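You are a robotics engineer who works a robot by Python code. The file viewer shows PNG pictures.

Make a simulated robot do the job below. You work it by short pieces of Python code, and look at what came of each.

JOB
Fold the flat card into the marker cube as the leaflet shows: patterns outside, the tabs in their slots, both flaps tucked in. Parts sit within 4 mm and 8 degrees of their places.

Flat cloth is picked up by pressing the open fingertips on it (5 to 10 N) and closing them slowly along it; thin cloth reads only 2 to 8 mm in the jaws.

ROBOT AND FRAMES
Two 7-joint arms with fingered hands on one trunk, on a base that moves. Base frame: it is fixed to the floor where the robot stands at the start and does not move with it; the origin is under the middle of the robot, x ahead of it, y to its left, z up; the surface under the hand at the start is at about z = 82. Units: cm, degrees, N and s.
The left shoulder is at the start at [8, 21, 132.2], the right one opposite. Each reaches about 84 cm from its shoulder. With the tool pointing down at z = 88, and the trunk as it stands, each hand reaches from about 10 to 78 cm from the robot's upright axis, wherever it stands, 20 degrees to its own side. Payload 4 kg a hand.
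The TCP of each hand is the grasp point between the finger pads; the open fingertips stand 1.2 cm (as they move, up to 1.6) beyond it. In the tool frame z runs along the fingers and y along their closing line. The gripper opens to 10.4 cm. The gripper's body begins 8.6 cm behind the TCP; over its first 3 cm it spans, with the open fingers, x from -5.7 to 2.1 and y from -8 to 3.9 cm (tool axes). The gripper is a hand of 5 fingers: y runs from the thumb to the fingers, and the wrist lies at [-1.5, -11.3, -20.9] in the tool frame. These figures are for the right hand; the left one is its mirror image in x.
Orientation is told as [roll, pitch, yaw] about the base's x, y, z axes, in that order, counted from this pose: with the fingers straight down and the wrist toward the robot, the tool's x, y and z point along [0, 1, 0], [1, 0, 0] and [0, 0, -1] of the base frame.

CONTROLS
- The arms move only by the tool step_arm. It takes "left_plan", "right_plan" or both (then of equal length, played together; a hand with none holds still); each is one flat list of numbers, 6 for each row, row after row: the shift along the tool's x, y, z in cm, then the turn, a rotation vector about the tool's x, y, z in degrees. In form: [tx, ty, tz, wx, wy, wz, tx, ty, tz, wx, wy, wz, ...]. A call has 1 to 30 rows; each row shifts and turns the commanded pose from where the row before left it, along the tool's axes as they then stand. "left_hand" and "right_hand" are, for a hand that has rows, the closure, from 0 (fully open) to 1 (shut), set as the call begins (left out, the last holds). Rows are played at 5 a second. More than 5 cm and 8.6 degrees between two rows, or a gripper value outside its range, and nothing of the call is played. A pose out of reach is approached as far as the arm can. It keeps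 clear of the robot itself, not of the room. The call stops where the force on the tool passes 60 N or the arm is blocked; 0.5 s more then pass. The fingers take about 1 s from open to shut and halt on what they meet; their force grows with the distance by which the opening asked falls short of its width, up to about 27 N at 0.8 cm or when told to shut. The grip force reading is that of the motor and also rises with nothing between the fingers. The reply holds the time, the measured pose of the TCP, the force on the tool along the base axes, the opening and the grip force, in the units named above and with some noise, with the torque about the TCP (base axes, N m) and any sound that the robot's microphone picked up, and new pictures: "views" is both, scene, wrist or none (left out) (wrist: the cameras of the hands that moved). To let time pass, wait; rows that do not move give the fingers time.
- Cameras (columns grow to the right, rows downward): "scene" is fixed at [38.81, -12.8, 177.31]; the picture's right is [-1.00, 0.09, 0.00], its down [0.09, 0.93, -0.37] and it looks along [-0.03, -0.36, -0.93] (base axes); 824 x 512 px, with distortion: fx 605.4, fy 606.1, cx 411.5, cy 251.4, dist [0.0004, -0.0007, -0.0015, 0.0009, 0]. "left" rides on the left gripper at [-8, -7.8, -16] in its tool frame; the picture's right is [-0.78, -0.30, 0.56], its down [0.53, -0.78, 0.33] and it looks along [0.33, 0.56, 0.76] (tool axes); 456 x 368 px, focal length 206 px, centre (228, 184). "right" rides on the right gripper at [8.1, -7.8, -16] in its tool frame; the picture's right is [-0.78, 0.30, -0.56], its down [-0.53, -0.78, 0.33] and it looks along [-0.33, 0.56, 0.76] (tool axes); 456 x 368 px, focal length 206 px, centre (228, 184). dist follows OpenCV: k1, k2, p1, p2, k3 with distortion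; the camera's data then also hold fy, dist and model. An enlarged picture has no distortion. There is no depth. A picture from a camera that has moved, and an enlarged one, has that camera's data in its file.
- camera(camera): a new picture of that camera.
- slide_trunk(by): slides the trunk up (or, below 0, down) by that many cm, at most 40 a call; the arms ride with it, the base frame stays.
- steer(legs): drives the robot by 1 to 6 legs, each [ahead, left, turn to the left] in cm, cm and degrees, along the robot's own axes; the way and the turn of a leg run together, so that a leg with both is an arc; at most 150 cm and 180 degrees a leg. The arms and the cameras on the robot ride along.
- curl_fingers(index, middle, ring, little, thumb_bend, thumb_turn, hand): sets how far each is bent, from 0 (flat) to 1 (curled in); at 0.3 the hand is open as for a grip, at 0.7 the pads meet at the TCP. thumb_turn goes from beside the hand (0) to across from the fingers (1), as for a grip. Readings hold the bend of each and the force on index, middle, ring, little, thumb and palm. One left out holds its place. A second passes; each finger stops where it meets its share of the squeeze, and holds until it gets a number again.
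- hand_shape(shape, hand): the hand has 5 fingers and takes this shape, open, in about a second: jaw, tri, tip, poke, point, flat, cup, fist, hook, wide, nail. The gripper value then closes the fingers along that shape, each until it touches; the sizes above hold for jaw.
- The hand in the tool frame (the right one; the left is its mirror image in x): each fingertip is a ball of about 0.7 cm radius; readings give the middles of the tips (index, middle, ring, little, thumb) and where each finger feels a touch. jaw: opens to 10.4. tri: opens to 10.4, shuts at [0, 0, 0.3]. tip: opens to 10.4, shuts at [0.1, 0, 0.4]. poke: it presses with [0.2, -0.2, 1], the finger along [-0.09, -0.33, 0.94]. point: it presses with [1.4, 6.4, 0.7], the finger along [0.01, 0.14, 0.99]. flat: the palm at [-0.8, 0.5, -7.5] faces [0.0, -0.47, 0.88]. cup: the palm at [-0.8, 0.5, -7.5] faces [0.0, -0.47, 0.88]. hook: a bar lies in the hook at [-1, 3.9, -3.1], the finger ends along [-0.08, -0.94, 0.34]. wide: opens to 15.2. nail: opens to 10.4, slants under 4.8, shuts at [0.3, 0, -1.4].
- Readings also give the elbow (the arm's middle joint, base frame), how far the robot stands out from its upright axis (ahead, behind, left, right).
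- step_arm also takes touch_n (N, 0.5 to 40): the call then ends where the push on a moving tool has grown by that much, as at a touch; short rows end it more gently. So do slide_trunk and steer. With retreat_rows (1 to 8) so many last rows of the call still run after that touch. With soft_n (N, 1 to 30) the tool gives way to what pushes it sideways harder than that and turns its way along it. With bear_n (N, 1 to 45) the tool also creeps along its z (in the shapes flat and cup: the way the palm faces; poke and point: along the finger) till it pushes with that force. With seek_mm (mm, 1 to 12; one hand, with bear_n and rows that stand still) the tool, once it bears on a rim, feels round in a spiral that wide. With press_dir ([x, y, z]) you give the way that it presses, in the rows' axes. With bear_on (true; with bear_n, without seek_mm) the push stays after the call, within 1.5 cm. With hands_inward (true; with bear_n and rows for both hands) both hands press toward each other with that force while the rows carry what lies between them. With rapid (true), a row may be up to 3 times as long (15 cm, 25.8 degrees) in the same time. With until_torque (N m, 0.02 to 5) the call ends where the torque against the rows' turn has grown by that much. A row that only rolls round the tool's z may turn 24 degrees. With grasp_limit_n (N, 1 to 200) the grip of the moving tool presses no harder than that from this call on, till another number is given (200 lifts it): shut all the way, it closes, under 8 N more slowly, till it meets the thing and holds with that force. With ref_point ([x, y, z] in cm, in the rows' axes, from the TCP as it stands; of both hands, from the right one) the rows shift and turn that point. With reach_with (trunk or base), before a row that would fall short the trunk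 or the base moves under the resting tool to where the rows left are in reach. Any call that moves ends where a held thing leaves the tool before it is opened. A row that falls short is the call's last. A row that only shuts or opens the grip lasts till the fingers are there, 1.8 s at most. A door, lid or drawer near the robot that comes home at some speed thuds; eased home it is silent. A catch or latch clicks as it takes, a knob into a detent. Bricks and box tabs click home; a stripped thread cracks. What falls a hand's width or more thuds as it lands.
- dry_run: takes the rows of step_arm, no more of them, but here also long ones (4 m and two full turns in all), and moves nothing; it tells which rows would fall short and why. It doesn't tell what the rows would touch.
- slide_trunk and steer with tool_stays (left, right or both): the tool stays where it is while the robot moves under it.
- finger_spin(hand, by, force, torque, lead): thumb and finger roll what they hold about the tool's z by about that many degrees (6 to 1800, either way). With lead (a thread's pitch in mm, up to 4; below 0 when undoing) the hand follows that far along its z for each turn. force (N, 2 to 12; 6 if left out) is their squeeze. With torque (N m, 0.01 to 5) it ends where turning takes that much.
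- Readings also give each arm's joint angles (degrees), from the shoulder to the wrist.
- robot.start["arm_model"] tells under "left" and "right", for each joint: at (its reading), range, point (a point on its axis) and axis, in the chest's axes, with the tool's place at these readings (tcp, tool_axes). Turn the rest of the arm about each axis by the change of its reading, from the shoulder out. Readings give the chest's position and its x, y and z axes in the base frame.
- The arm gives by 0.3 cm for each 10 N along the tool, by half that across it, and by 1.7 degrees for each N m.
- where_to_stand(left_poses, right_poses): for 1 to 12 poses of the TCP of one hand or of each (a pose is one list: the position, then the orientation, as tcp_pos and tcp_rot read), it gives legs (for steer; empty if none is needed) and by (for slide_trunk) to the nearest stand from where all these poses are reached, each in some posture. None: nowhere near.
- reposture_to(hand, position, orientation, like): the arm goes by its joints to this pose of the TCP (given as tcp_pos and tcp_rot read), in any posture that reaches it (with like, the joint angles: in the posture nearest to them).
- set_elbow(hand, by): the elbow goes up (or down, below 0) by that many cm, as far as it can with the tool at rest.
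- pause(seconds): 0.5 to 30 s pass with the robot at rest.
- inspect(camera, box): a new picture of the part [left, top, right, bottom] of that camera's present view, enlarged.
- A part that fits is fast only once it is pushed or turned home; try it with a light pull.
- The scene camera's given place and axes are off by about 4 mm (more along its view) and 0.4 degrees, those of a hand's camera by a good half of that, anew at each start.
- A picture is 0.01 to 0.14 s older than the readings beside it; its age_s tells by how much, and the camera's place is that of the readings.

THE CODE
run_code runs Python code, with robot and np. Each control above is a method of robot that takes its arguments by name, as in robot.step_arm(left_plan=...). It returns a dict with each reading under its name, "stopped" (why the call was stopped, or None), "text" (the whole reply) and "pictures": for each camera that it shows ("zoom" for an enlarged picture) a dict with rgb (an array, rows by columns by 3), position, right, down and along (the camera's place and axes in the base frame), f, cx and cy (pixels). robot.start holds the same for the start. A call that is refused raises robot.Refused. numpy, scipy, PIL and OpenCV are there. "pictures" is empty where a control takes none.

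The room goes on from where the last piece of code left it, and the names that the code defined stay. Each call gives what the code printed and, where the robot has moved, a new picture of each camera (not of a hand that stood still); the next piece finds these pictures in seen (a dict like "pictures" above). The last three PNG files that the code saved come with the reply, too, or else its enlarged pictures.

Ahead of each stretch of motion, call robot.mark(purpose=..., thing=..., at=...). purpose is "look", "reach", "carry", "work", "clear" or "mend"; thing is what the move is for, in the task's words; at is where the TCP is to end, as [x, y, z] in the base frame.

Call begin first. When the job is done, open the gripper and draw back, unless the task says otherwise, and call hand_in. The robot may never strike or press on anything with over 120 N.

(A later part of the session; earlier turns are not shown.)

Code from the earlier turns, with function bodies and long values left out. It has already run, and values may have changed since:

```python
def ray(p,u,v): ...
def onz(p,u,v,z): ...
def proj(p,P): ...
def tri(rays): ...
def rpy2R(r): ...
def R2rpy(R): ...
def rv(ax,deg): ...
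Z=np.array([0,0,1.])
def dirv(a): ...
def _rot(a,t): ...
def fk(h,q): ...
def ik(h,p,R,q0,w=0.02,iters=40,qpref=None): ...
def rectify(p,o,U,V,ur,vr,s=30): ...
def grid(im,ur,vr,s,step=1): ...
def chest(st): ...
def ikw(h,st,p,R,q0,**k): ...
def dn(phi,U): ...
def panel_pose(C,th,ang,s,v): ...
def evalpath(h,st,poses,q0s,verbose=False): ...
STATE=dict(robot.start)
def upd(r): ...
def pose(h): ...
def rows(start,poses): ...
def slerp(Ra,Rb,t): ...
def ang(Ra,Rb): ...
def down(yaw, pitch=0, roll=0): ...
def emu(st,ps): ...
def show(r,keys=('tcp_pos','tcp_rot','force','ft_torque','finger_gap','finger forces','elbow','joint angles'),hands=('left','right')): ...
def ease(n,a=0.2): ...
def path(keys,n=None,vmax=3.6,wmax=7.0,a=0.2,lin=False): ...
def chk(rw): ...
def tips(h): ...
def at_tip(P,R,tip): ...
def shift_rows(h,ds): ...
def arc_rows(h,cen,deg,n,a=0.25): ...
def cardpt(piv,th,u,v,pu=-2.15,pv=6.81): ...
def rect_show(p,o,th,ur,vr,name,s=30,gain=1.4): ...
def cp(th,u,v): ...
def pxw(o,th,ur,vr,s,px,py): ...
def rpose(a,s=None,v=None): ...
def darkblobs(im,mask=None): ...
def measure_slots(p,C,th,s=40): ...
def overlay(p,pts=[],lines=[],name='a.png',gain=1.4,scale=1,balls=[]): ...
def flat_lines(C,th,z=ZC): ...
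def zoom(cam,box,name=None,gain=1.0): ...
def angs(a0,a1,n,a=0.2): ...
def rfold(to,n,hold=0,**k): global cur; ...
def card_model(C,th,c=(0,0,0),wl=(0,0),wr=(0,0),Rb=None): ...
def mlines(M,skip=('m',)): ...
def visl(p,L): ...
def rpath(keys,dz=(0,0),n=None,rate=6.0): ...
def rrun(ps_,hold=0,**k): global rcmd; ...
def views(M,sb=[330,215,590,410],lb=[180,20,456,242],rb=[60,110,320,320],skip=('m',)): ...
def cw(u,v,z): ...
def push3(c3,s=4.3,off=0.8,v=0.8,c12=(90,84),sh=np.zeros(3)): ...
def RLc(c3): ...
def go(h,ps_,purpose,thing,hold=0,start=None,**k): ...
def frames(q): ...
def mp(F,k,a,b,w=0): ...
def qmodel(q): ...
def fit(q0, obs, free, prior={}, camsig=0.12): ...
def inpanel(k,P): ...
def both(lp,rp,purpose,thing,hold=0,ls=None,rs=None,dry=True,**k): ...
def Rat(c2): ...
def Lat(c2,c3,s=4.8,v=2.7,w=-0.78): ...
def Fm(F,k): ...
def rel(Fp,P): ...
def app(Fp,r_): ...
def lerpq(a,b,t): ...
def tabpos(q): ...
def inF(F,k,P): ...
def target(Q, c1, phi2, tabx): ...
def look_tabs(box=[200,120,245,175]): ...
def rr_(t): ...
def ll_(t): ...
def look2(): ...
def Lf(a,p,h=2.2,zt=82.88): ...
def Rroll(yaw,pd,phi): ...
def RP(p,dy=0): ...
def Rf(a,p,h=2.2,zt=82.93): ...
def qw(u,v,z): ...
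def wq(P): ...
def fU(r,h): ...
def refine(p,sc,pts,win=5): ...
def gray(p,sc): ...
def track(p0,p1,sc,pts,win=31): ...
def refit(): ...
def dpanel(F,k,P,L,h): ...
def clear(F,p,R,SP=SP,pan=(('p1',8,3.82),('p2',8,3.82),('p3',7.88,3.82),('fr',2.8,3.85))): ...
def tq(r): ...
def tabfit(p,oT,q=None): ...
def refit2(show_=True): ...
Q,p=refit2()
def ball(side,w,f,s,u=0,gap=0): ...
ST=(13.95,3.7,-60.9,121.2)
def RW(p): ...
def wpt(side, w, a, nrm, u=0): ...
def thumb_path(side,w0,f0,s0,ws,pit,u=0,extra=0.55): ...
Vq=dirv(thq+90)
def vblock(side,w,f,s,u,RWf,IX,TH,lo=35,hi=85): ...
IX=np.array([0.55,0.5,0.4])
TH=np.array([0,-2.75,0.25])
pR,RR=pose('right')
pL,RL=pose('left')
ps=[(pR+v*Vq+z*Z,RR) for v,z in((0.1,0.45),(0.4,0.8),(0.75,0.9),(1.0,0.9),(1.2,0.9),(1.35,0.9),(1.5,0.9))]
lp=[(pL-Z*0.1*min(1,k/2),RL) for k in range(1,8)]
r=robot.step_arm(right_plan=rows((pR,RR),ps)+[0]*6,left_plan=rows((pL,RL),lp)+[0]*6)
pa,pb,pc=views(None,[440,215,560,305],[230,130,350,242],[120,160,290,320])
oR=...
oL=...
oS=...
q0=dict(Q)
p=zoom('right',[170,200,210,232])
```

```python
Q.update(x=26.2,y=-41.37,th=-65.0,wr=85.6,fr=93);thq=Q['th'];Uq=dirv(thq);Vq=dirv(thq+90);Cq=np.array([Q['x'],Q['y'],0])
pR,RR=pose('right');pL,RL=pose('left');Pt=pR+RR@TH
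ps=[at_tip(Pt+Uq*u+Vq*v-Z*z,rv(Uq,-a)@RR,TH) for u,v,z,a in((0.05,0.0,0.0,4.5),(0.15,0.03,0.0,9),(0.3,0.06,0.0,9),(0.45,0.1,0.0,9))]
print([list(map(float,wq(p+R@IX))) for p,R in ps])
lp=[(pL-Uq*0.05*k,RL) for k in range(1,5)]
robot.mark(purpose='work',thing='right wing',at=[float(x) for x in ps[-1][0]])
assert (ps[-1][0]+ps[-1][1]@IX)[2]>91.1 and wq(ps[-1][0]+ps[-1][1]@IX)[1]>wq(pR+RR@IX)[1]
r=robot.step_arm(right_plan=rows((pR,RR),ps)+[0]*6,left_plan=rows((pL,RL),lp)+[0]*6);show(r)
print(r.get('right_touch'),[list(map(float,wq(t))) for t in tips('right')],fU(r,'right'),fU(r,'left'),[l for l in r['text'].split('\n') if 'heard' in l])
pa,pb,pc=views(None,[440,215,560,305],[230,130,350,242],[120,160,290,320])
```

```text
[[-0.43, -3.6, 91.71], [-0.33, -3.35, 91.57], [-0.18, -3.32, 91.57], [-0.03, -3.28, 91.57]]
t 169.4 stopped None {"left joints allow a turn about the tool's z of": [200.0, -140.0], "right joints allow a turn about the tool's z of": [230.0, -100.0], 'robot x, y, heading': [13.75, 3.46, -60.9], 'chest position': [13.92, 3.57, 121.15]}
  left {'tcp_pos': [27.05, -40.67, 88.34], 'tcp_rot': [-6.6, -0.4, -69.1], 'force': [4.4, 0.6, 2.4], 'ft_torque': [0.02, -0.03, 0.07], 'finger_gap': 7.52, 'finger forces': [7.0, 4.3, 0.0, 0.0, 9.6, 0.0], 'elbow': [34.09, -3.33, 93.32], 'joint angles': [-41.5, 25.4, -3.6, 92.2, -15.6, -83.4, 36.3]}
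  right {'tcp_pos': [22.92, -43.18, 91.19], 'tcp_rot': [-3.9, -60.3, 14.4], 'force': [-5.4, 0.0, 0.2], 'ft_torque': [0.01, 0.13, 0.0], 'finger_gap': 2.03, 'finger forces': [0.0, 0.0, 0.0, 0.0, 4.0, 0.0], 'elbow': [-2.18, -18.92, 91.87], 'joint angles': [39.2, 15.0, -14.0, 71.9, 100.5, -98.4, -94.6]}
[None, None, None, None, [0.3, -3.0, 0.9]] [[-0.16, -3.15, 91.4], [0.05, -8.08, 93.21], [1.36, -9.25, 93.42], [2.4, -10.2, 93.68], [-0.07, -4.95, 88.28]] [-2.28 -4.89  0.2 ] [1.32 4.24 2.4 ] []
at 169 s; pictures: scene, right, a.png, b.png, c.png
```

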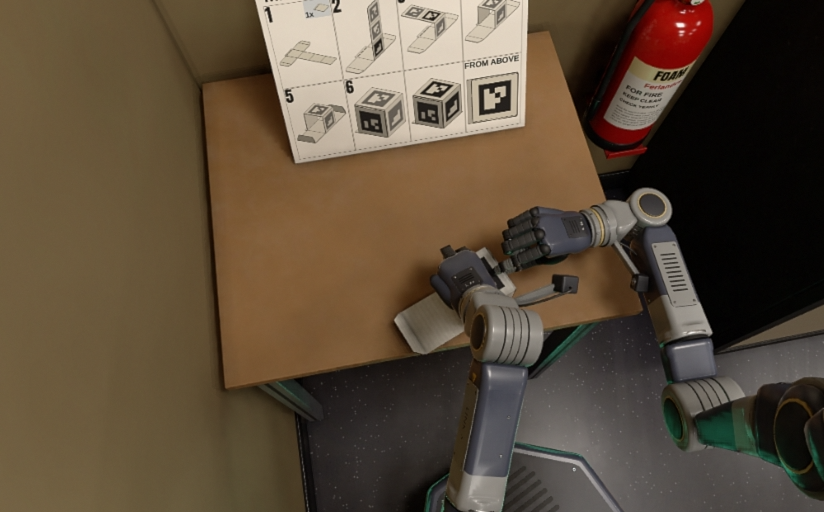

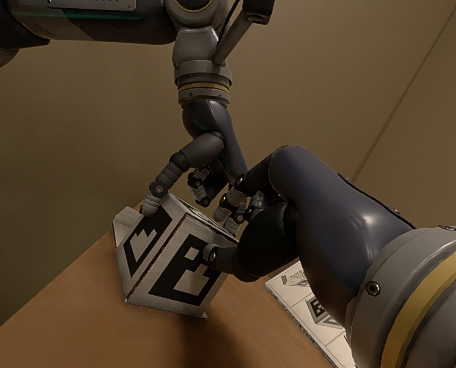

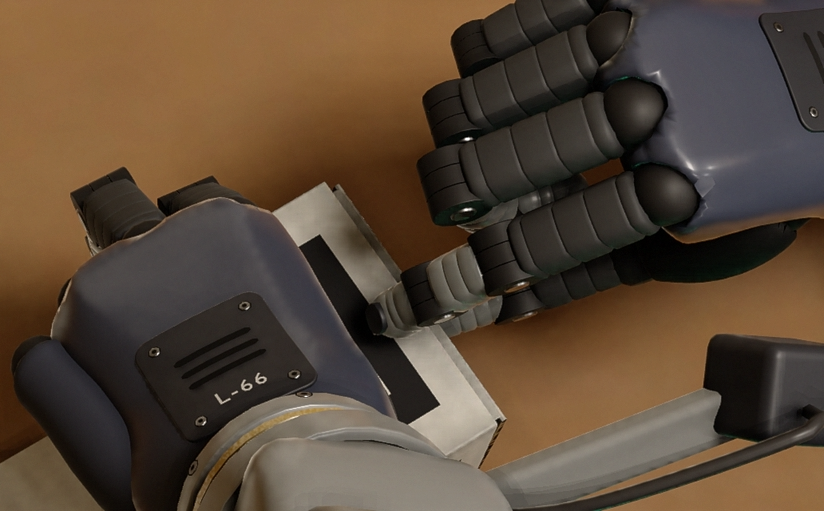

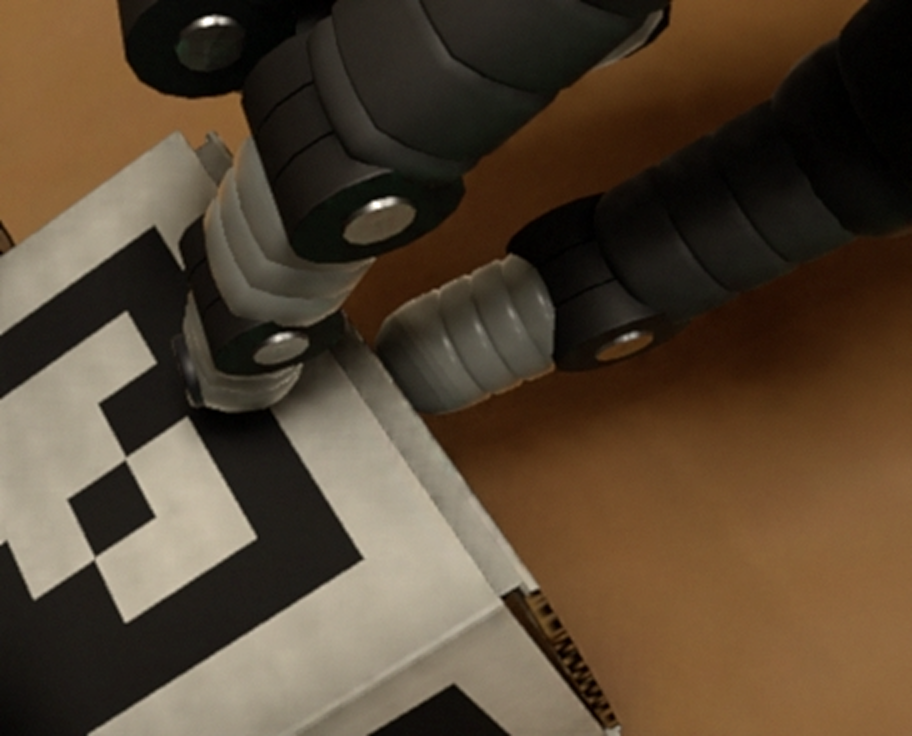

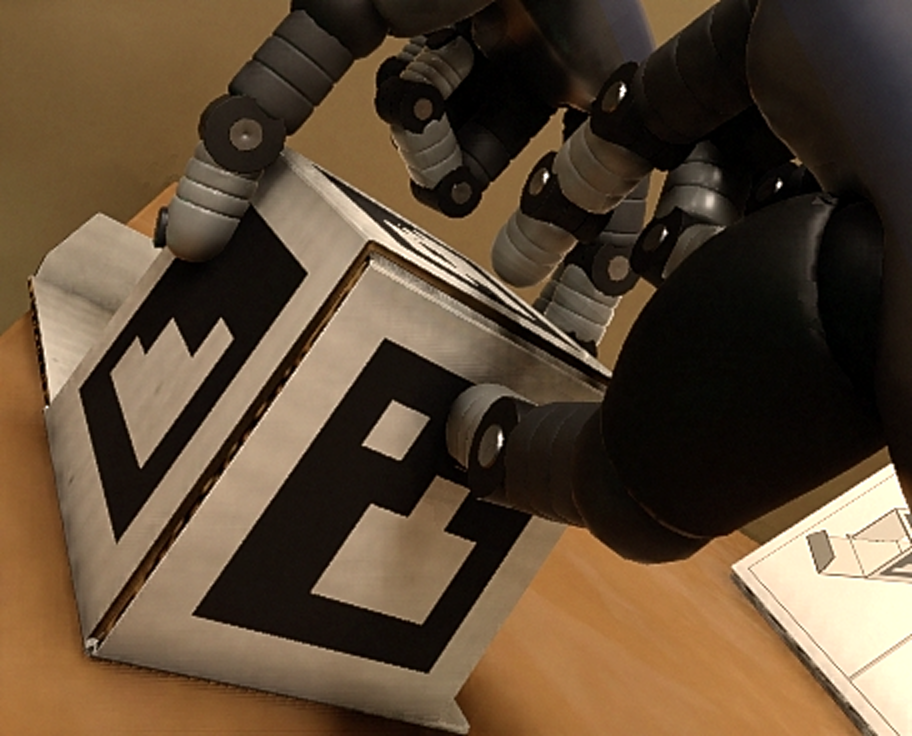

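```python
pR,RR=pose('right')
ps=[(pR+Vq*v-Uq*u,RR) for v,u in((0.18,0.03),(0.35,0.1))]
r=go('right',ps,'work','right wing',hold=2)
print(fU(r,'right'),fU(r,'left'),[l for l in r['text'].split('\n') if 'heard' in l])
pa,pb,pc=views(None,[440,215,560,305],[230,130,350,242],[120,160,290,320])
```

```text
t 170.2 stopped None {"right joints allow a turn about the tool's z of": [230.0, -100.0], 'robot x, y, heading': [13.74, 3.46, -60.9], 'chest position': [13.88, 3.57, 121.16]}
  left {'tcp_pos': [27.03, -40.66, 88.34], 'tcp_rot': [-6.6, -0.4, -69.0], 'force': [5.2, 1.5, 2.5], 'ft_torque': [0.03, 0.01, 0.14], 'finger_gap': 7.53, 'finger forces': [6.8, 4.8, 0.0, 0.0, 10.2, 0.1], 'elbow': [34.09, -3.33, 93.32], 'joint angles': [-41.5, 25.4, -3.6, 92.2, -15.6, -83.4, 36.4]}
  right {'tcp_pos': [23.13, -43.07, 91.31], 'tcp_rot': [-3.9, -60.2, 14.6], 'force': [-5.9, -1.1, 1.0], 'ft_torque': [-0.04, 0.2, 0.02], 'finger_gap': 2.1, 'finger forces': [0.0, 0.0, 0.0, 0.1, 6.3, 0.0], 'elbow': [-1.96, -18.81, 91.83], 'joint angles': [39.0, 14.6, -14.1, 72.4, 100.4, -98.1, -94.5]}
  aim [ 23.19 -42.94  91.19] rot err 0.22 tip [ 23.49 -42.44  91.52] [0.54, 0.43, 0.3] [-6.51, -1.18, 0.77] [None, None, None, None, [0.24, -3.17, 1.03]]
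[-1.68 -6.4   0.77] [1.58 5.43 2.28] []
at 170 s; pictures: scene, a.png, b.png, c.png
```

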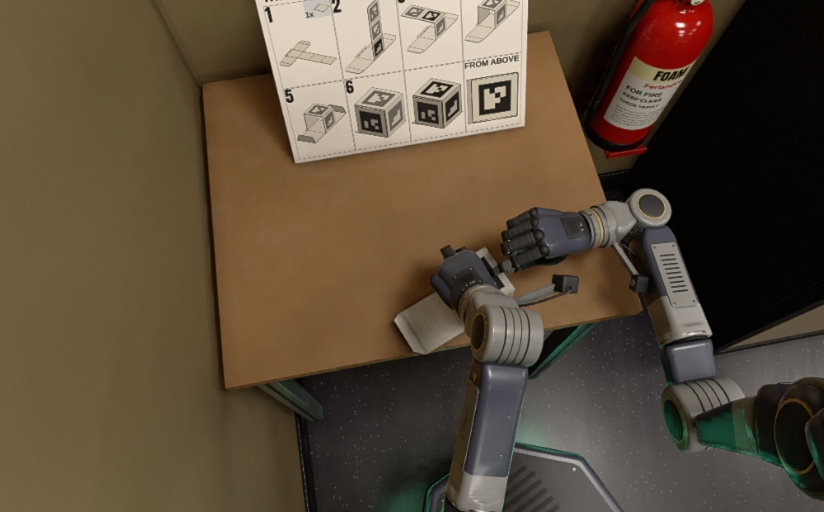

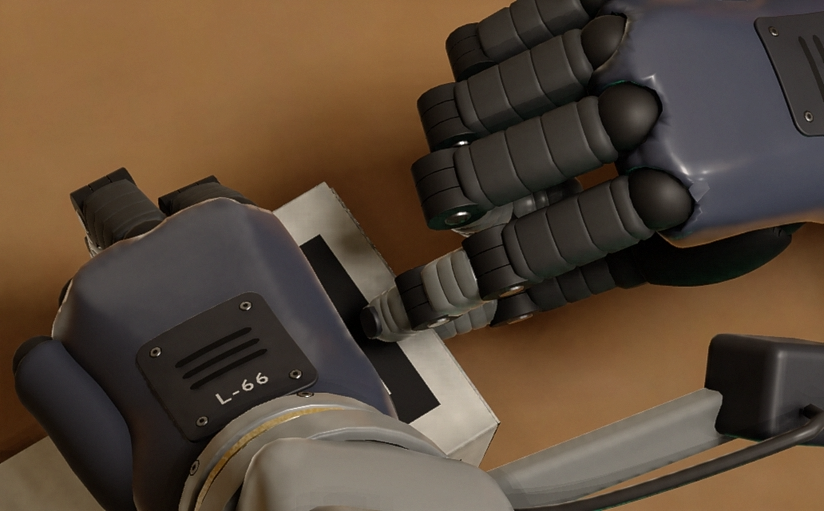

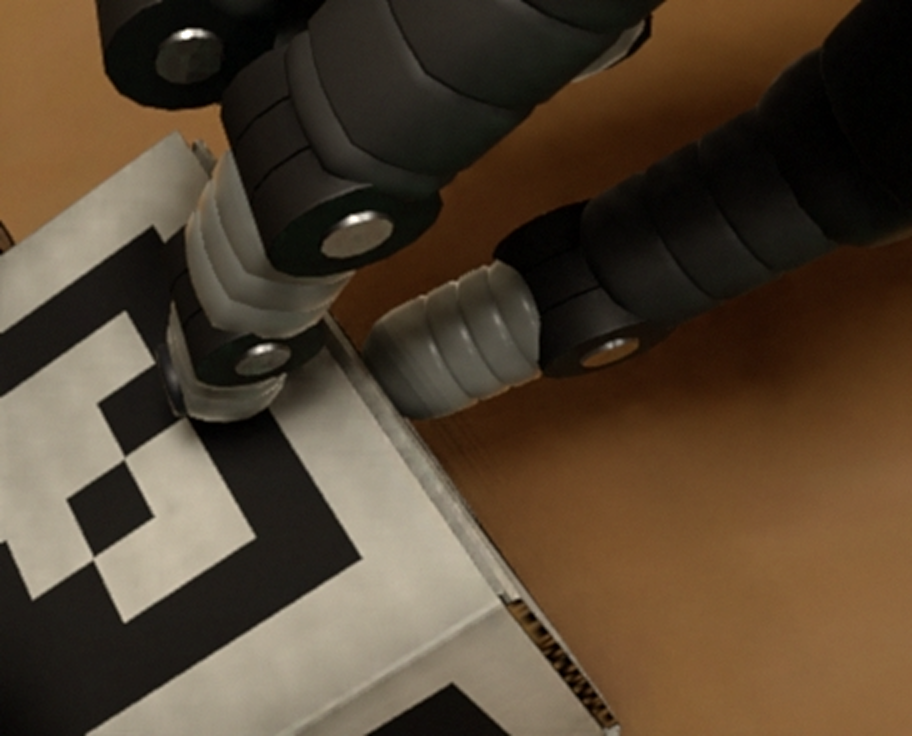

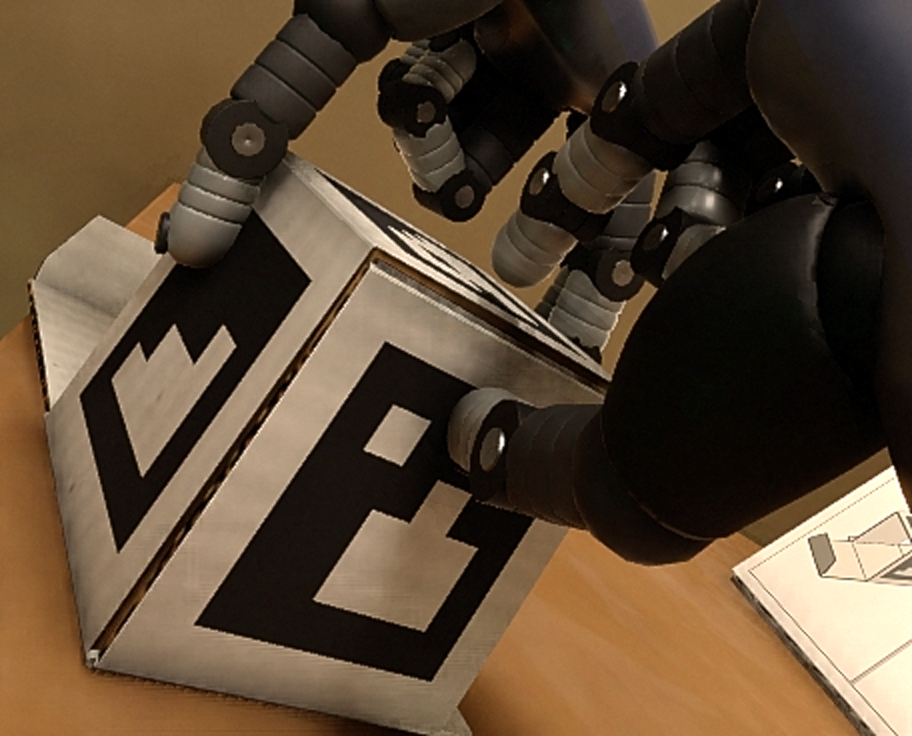

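```python
pR,RR=pose('right');pd=RR.T@(-Z)
robot.mark(purpose='work',thing='cube (hold it down)',at=[float(x) for x in pR-0.45*Vq-0.75*Z])
r=robot.step_arm(right_plan=shift_rows('right',[-0.3*Vq-0.1*Uq-0.1*Z,-0.15*Vq-0.05*Uq-0.35*Z,-0.15*Z]+[0*Z]*3),bear_n=7,bear_on=True,press_dir=[float(x) for x in pd]);show(r)
print(r.get('right_touch'),[list(map(float,wq(t))) for t in tips('right')],fU(r,'right'),fU(r,'left'))
pa,pb,pc=views(None,[380,200,600,370],[150,100,350,320],[100,160,290,330])
def LW(p,dy=20): return down(thq-90+dy,p,0)
TIPL=np.array([-0.25,0.05,0.33])
q0=np.array(STATE['left_joint angles'])
for dy in(10,20,30):
  for p_ in(45,58,66):
    R=LW(p_,dy);o=[]
    for (w,f,s) in((0,51,1.6),(70,60,1.7),(88,92,0.0)):
        P,F=ball('l',w,f,s);p=P-R@TIPL
        q,e,pts=ikw('left',ST,p,R,q0);o.append((np.round(q).astype(int).tolist(),np.round(e,1).tolist(),np.round(pts[3]).astype(int).tolist(),np.round(pts[-2]).astype(int).tolist()))
    print(dy,p_,o)
```

```text
t 171.9 stopped None {"right joints allow a turn about the tool's z of": [240.0, -90.0], 'robot x, y, heading': [13.75, 3.46, -60.9], 'chest position': [13.92, 3.58, 121.16]}
  left {'tcp_pos': [27.01, -40.6, 88.3], 'tcp_rot': [-6.6, -0.4, -69.2], 'force': [3.4, -0.4, 1.3], 'ft_torque': [0.0, 0.02, 0.03], 'finger_gap': 7.53, 'finger forces': [6.7, 4.7, 0.0, 0.0, 10.4, 0.0], 'elbow': [34.15, -3.66, 93.38], 'joint angles': [-41.6, 25.4, -3.7, 92.1, -15.5, -83.4, 36.4]}
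  right {'tcp_pos': [22.63, -42.89, 90.47], 'tcp_rot': [-4.2, -60.7, 14.7], 'force': [-2.1, -1.6, 3.5], 'ft_torque': [-0.01, 0.02, 0.06], 'finger_gap': 2.09, 'finger forces': [3.5, 0.0, 0.0, 0.0, 2.0, 0.0], 'elbow': [-1.96, -18.81, 91.83], 'joint angles': [39.3, 14.6, -13.8, 70.5, 100.3, -99.1, -96.4]}
[[0.66, 0.17, 0.55], None, None, None, [0.14, -2.84, 0.83]] [[-0.63, -3.1, 90.92], [-0.34, -8.23, 92.46], [0.97, -9.41, 92.67], [2.01, -10.36, 92.93], [-0.22, -5.07, 87.86]] [ 0.27 -3.13  3.26] [0.87 3.3  1.87]
10 45 [([-3, 20, 15, 62, 77, -92, -99], 0.0, [39, -1, 92], [58, -24, 90]), ([-9, 19, 6, 78, 79, -82, -81], 0.0, [39, -1, 92], [52, -27, 98]), ([-11, 19, 5, 77, 79, -79, -82], 0.0, [39, -1, 92], [50, -28, 98])]
10 58 [([-3, 22, 19, 49, 85, -97, -109], 0.0, [40, -2, 93], [59, -23, 85]), ([-11, 18, 10, 70, 92, -83, -93], 0.0, [38, 0, 92], [52, -26, 93]), ([-12, 18, 9, 69, 93, -80, -94], 0.0, [38, 0, 92], [51, -27, 92])]
10 66 [([-2, 25, 21, 39, 89, -102, -116], 0.0, [40, -3, 93], [59, -23, 81]), ([-12, 18, 13, 63, 100, -86, -100], 0.0, [38, 0, 92], [52, -26, 89]), ([-14, 18, 11, 62, 101, -83, -102], 0.0, [38, 0, 92], [51, -27, 89])]
20 45 [([-8, 12, 18, 72, 79, -82, -96], 0.0, [37, 3, 91], [56, -21, 90]), ([-12, 12, 8, 87, 77, -71, -77], 0.0, [37, 3, 91], [49, -24, 98]), ([-14, 12, 5, 86, 77, -68, -78], 0.0, [37, 3, 91], [48, -24, 98])]
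20 58 [([-11, 14, 25, 60, 90, -88, -108], 0.0, [37, 2, 92], [57, -20, 85]), ([-15, 10, 13, 79, 93, -72, -93], 0.0, [37, 4, 91], [50, -23, 93]), ([-16, 10, 11, 78, 94, -68, -94], 0.0, [37, 4, 91], [48, -24, 92])]
20 66 [([-12, 16, 30, 51, 94, -93, -115], 0.0, [37, 0, 92], [57, -20, 81]), ([-18, 10, 17, 73, 103, -74, -102], 0.0, [36, 4, 91], [50, -23, 89]), ([-20, 10, 15, 71, 104, -71, -104], 0.0, [36, 4, 91], [48, -24, 89])]
30 45 [([-15, 4, 21, 80, 82, -70, -94], 0.0, [36, 7, 91], [53, -18, 90]), ([-17, 5, 8, 95, 73, -58, -73], 0.0, [36, 6, 91], [46, -21, 98]), ([-18, 5, 6, 93, 73, -54, -73], 0.0, [36, 6, 91], [45, -22, 98])]
30 58 [([-22, 5, 32, 69, 97, -75, -108], 0.0, [35, 6, 91], [54, -17, 85]), ([-23, 3, 16, 87, 96, -57, -94], 0.0, [36, 8, 91], [47, -20, 93]), ([-24, 3, 13, 86, 97, -54, -96], 0.0, [36, 8, 91], [45, -21, 92])]
30 66 [([-27, 8, 41, 60, 102, -82, -116], 0.0, [35, 4, 91], [53, -17, 81]), ([-29, 3, 22, 80, 108, -61, -106], 0.0, [35, 8, 91], [47, -20, 89]), ([-30, 3, 20, 79, 110, -58, -108], 0.0, [36, 7, 91], [45, -21, 89])]
at 172 s; pictures: scene, right, a.png, b.png, c.png
```

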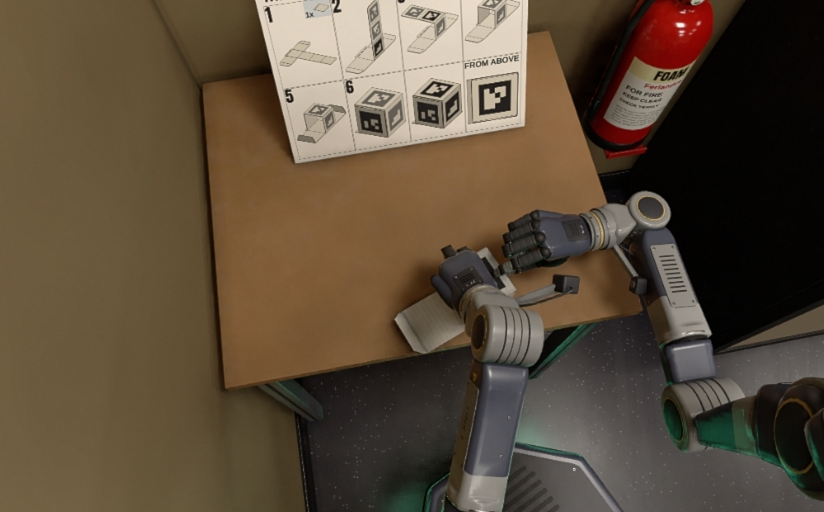

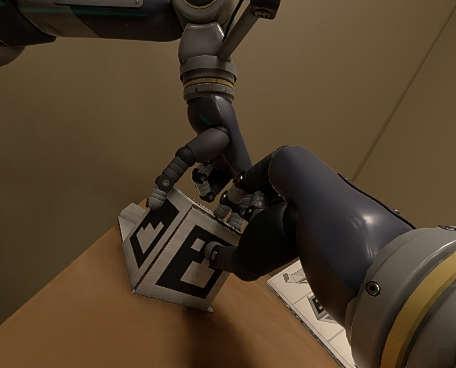

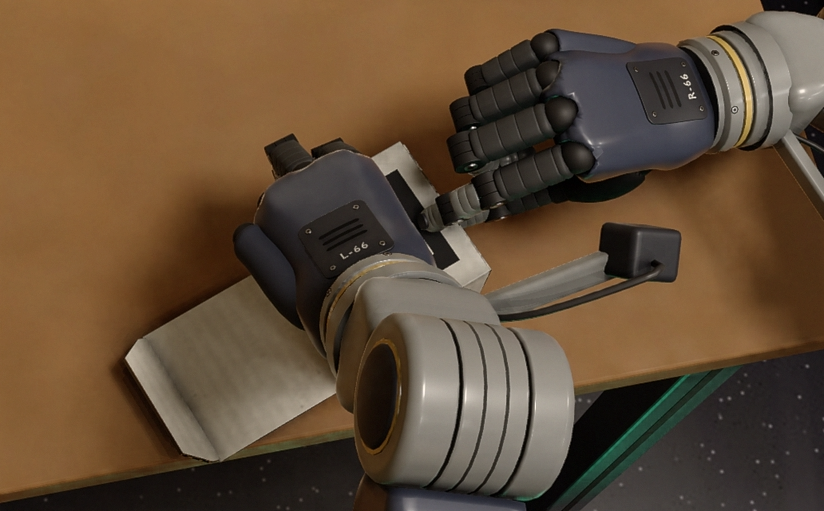

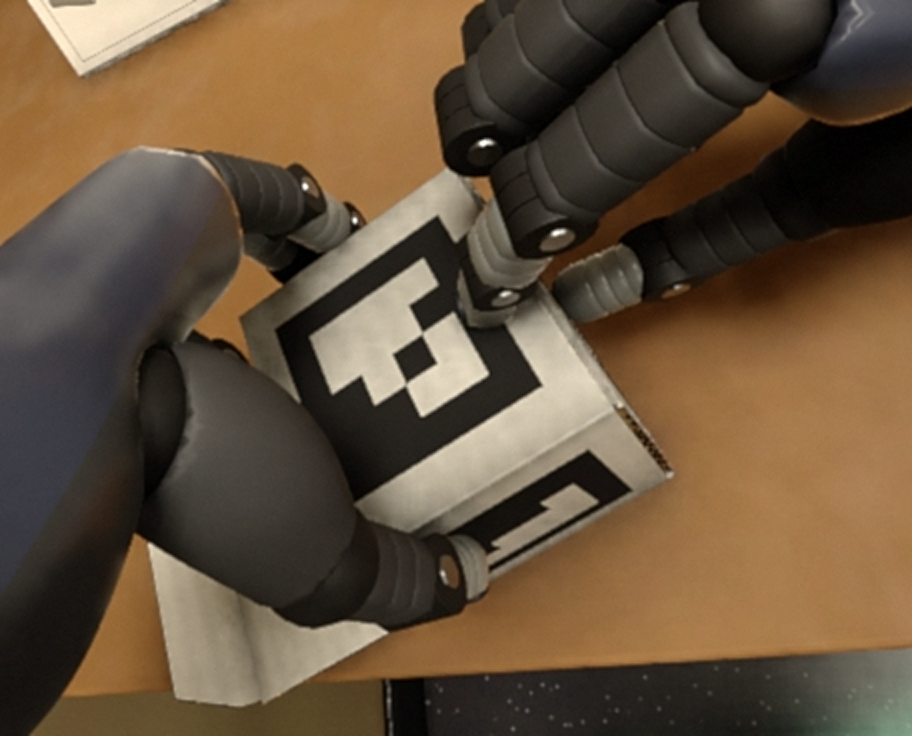

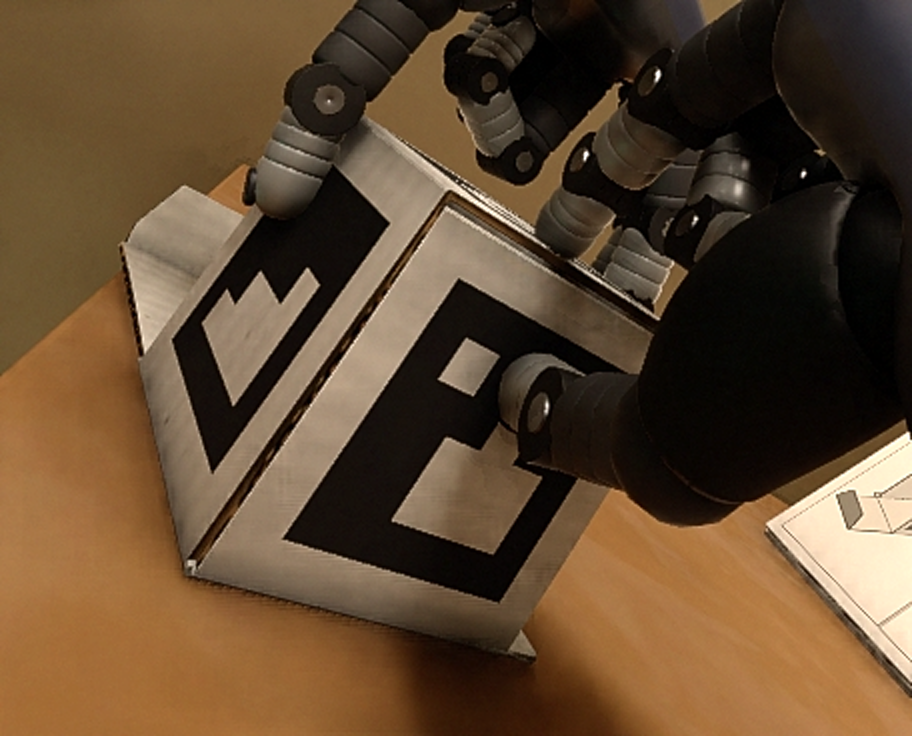

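```python
Q.update(x=26.1,y=-41.33,th=-64.3,wr=90.3,fr=89,z=82.17);thq=Q['th'];Uq=dirv(thq);Vq=dirv(thq+90);Cq=np.array([Q['x'],Q['y'],0]);F=frames(Q)
pL,RL=pose('left');RE=LW(45)
keys=[(pL,RL),(pL+Z*3.3+Vq*0.5,RL),(qw(0,7.5,94.0),slerp(RL,RE,0.42)),(qw(0,14.5,91.0),RE)]
ps=[(pL,RL)]+path(keys,15,a=0.15)
print(chk(rows((pL,RL),ps)))
LT=[np.array(t) for t in([-0.6,5.5,0.35],[1.1,5.6,0.4],[0,-5.6,0.25])]
for p,R in ps[1:]:
    print(wq(p),[round(min(min(dpanel(F,k,p+R@t,L,h) for k,L,h in(('p1',8,3.82),('p2',8,3.82),('p3',7.88,3.82),('fl',2.8,3.85),('wl',7.72,3.95))),99)-0.75,2) for t in LT],wq(p+R@np.array([-8,-7.8,-16])))
d=robot.dry_run(left_plan=rows((pL,RL),ps));print(d['text'][:300])
```

```text
(16, np.float64(2.06), np.float64(6.13))
[-0.27  1.28 89.71] [np.float64(0.26), np.float64(0.51), np.float64(1.05)] [ -8.68  -4.13 106.47]
[-0.26  1.72 91.72] [np.float64(0.9), np.float64(0.91), np.float64(1.4)] [ -8.86  -3.53 108.44]
[-0.23  2.57 92.56] [np.float64(1.9), np.float64(1.83), np.float64(1.61)] [-10.17  -1.35 108.89]
[-0.17  3.71 93.2 ] [np.float64(2.82), np.float64(2.71), np.float64(1.98)] [-11.32   1.19 109.02]
[-0.11  4.99 93.64] [np.float64(3.58), np.float64(3.46), np.float64(2.98)] [-12.3    3.96 108.84]
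[-0.04  6.28 93.91] [np.float64(4.17), np.float64(4.14), np.float64(4.26)] [-13.13   6.8  108.38]
[-0.    7.45 94.  ] [np.float64(4.62), np.float64(4.74), np.float64(5.53)] [-13.79   9.56 107.64]
[ 0.02  8.5  93.96] [np.float64(5.04), np.float64(5.24), np.float64(6.66)] [-14.3   12.21 106.69]
[ 0.04  9.53 93.81] [np.float64(5.43), np.float64(5.7), np.float64(5.91)] [-14.62  14.86 105.55]
[ 0.05 10.54 93.55] [np.float64(5.79), np.float64(6.12), np.float64(5.28)] [-14.75  17.46 104.23]
[ 0.05 11.52 93.17] [np.float64(6.12), np.float64(6.5), np.float64(4.78)] [-14.69  20.02 102.74]
[ 0.04 12.48 92.65] [np.float64(6.43), np.float64(6.85), np.float64(4.44)] [-14.44  22.5  101.06]
[ 0.03 13.42 91.99] [np.float64(6.73), np.float64(7.17), np.float64(4.28)] [-14.01  24.89  99.22]
[ 0.01 14.17 91.34] [np.float64(6.98), np.float64(7.42), np.float64(4.31)] [-13.53  26.75  97.58]
[ 0.  14.5 91. ] [np.float64(7.11), np.float64(7.53), np.float64(4.37)] [-13.27  27.58  96.8 ]
every row is in reach
left fingertips at the last pose, as now bent (base frame): [[35.8, -37.1, 94.1], [37.1, -38.2, 94.0], [44.2, -33.3, 95.2], [45.4, -33.7, 95.4], [40.9, -32.9, 87.5]]
at 172 s; pictures: scene
```

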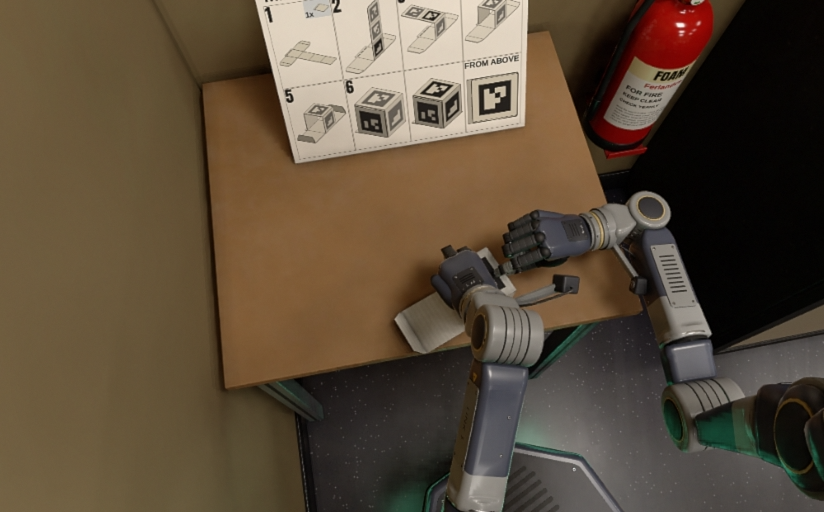

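```python
r=go('left',ps,'reach','left wing',left_hand=0.0)
print(fU(r,'right'),r['right_finger forces'],[l for l in r['text'].split('\n') if 'heard' in l])
if not r['stopped']:
    r=robot.hand_shape(shape='poke',hand='left');show(r);print(r['left_fingertips'],fU(r,'right'))
pa,pb,pc=views(qmodel(Q),[380,200,600,370],[140,60,400,300],[100,160,290,330])
```

```text
t 177.3 stopped None {"left joints allow a turn about the tool's z of": [130.0, -160.0], 'robot x, y, heading': [13.74, 3.46, -60.9], 'chest position': [14.01, 3.65, 121.19]}
  left {'tcp_pos': [38.9, -35.13, 90.93], 'tcp_rot': [0.2, -45.5, -134.9], 'force': [-0.3, -0.1, -0.1], 'ft_torque': [0.0, -0.03, -0.02], 'finger_gap': 10.15, 'finger forces': [0.0, 0.0, 0.1, 0.0, 0.0, 0.1], 'elbow': [37.28, 3.47, 91.65], 'joint angles': [-4.9, 11.6, 14.8, 86.6, 78.8, -84.8, -81.7]}
  right {'tcp_pos': [22.66, -42.85, 90.51], 'tcp_rot': [-4.2, -60.7, 14.7], 'force': [-1.6, -1.5, 6.0], 'ft_torque': [0.02, 0.03, 0.02], 'finger_gap': 2.01, 'finger forces': [6.0, 0.1, 0.0, 0.0, 2.1, 0.0], 'elbow': [-1.96, -18.81, 91.83], 'joint angles': [39.3, 14.6, -13.8, 70.5, 100.4, -99.1, -96.4]}
  aim [ 39.17 -35.04  91.  ] rot err 0.69 tip [ 35.19 -37.59  94.96] [-0.89, 5.93, 0.28] None None
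[ 0.66 -2.09  6.  ] [6.0, 0.1, 0.0, 0.0, 2.1, 0.0] []
t 178.9 stopped None {'robot x, y, heading': [13.74, 3.46, -60.9], 'chest position': [14.0, 3.66, 121.19]}
  left {'tcp_pos': [38.88, -35.14, 90.95], 'tcp_rot': [0.1, -45.4, -134.6], 'force': [-0.2, 0.4, -0.2], 'ft_torque': [0.0, -0.02, -0.01], 'finger_gap': 0.0, 'finger forces': [0.0, 0.1, 0.1, 0.0, 0.1, 0.0], 'elbow': [37.28, 3.47, 91.65], 'joint angles': [-5.0, 11.6, 14.8, 86.7, 78.7, -84.8, -81.4]}
  right {'tcp_pos': [22.66, -42.85, 90.51], 'tcp_rot': [-4.2, -60.7, 14.8], 'force': [-2.8, -0.5, 7.0], 'ft_torque': [0.04, 0.02, 0.02], 'finger_gap': 2.01, 'finger forces': [6.0, 0.0, 0.0, 0.1, 2.2, 0.0], 'elbow': [-1.96, -18.81, 91.83], 'joint angles': [39.2, 14.6, -13.8, 70.5, 100.4, -99.0, -96.4]}
[[-0.13, 0.68, 0.46], [0.94, -0.42, -4.52], [2.54, -0.68, -5.19], [3.84, -0.9, -5.71], [-1.11, 0.05, -3.85]] [-0.76 -2.74  7.  ]
at 179 s; pictures: scene, left, a.png, b.png, c.png
```

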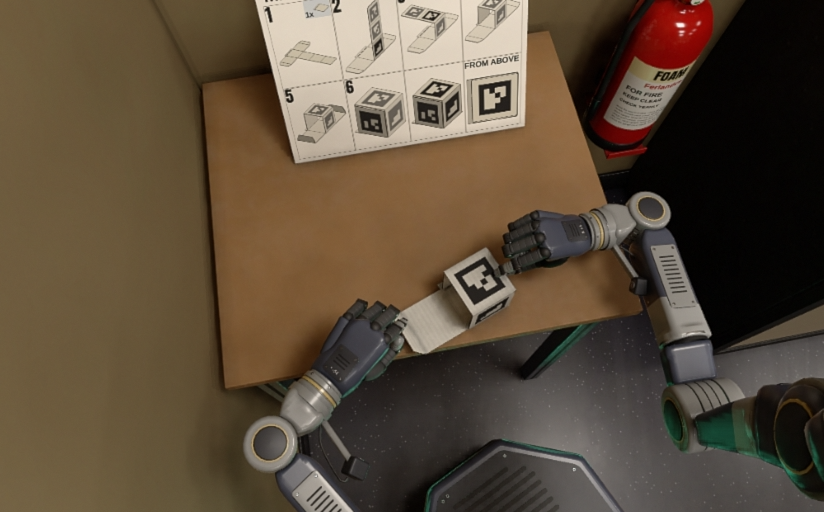

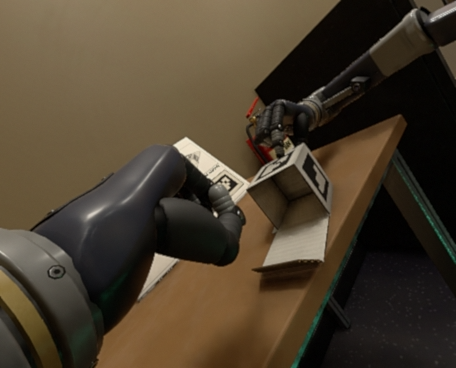

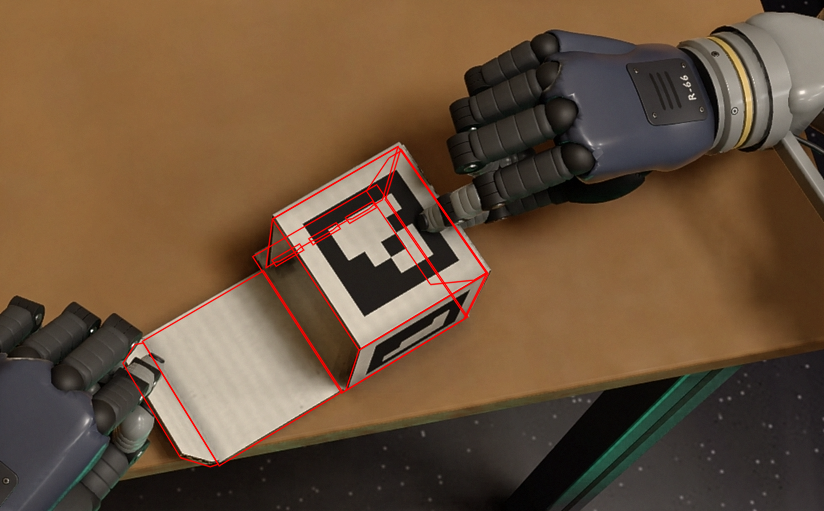

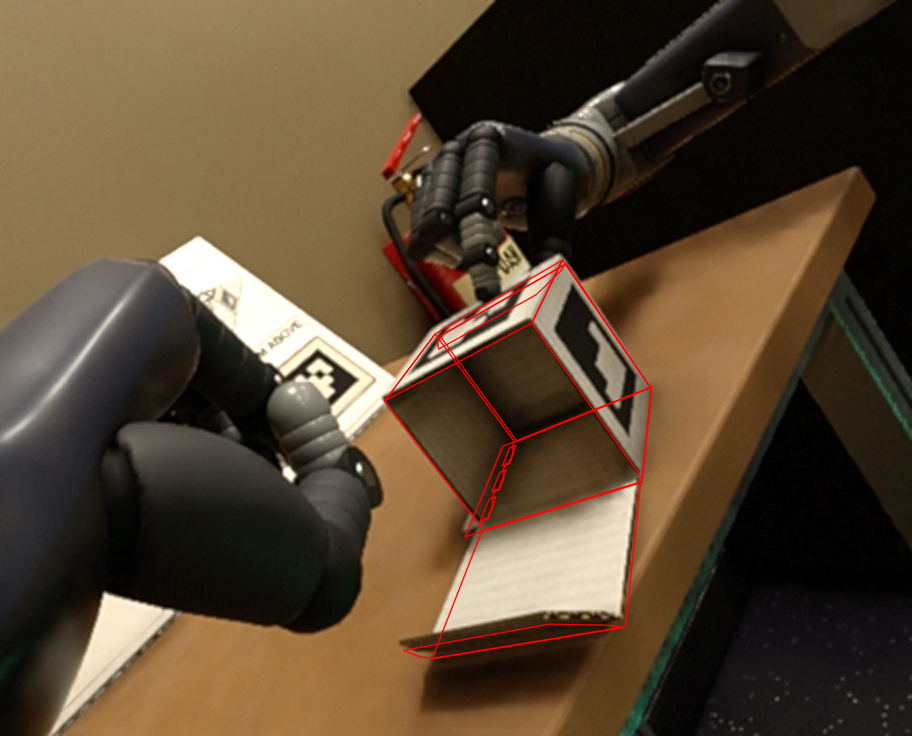

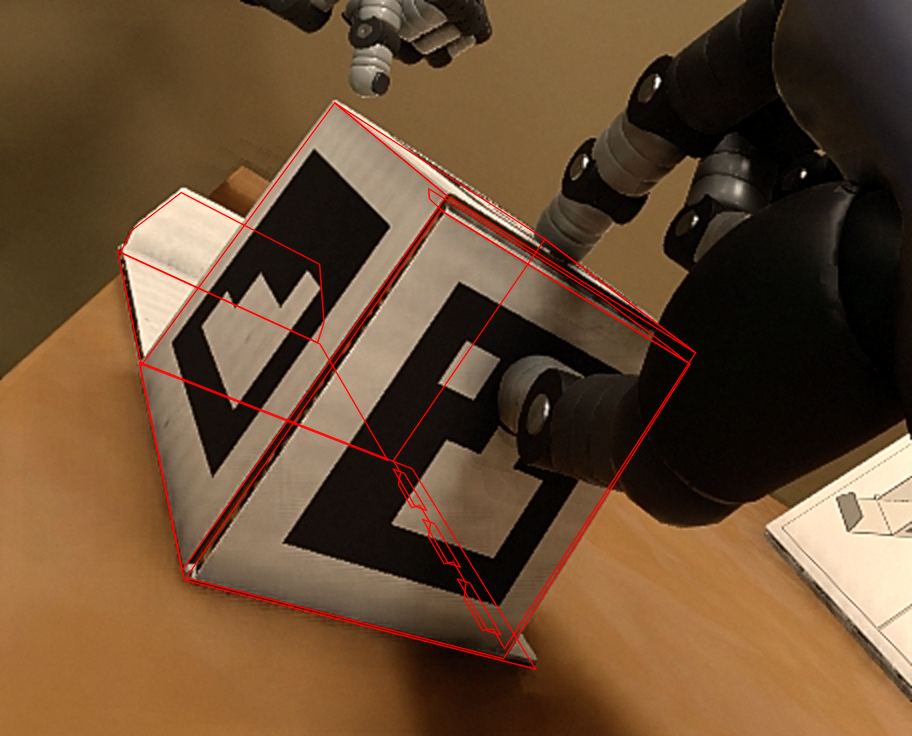

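```python
TIPL=np.array([-0.15,0.4,0.38])
pL,RL=pose('left')
ps=path([(pL,RL),at_tip(qw(0,14.95,85.3),LW(52),TIPL),at_tip(qw(0,14.5,83.4),LW(54),TIPL)],7)
print(chk(rows((pL,RL),ps)),[list(map(float,wq(p+R@TIPL))) for p,R in ps])
r=go('left',ps,'reach','left wing')
print(wq(tips('left')[0]),fU(r,'left'),fU(r,'right'))
pa=zoom('scene',[355,290,455,365]);overlay(pa,name='a.png',gain=1.8,balls=[tips('left')[0]],lines=mlines(qmodel(Q),('m',)))
pb=zoom('left',[180,150,330,270]);overlay(pb,name='b.png',gain=2,scale=2,balls=[tips('left')[0]],lines=mlines(qmodel(Q),('m',)))
pc=zoom('right',[95,170,165,230]);overlay(pc,name='c.png',gain=2,scale=2,balls=[tips('left')[0]])
```

```text
(7, np.float64(1.37), np.float64(1.47)) [[0.01, 13.97, 90.33], [0.0, 14.46, 89.07], [0.0, 14.76, 87.81], [0.0, 14.91, 86.55], [-0.0, 14.95, 85.3], [-0.0, 14.72, 84.04], [0.0, 14.5, 83.4]]
t 180.7 stopped None {"left joints allow a turn about the tool's z of": [90.0, -70.0], 'robot x, y, heading': [13.74, 3.46, -60.9], 'chest position': [14.0, 3.65, 121.19]}
  left {'tcp_pos': [39.76, -34.59, 83.18], 'tcp_rot': [-0.3, -54.0, -133.9], 'force': [-0.6, -0.3, -0.2], 'ft_torque': [0.0, 0.01, 0.01], 'finger_gap': 0.0, 'finger forces': [0.1, 0.0, 0.0, 0.0, 0.1, 0.0], 'elbow': [37.72, 3.58, 91.46], 'joint angles': [-3.4, 11.1, 17.1, 65.9, 88.6, -86.4, -103.4]}
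  right {'tcp_pos': [22.66, -42.85, 90.51], 'tcp_rot': [-4.2, -60.7, 14.8], 'force': [-1.5, -0.8, 7.0], 'ft_torque': [0.02, 0.01, -0.01], 'finger_gap': 2.01, 'finger forces': [6.0, 0.1, 0.0, 0.0, 2.0, 0.0], 'elbow': [-1.96, -18.81, 91.83], 'joint angles': [39.2, 14.6, -13.8, 70.5, 100.4, -99.0, -96.4]}
  aim [ 39.65 -34.76  83.3 ] rot err 0.24 tip [ 39.4  -34.5   82.97] [-0.32, -0.06, 0.28] None None
[-0.38 14.94 82.97] [ 0.01 -0.67 -0.2 ] [ 0.07 -1.7   7.  ]
at 181 s; pictures: scene, left, a.png, b.png, c.png
```

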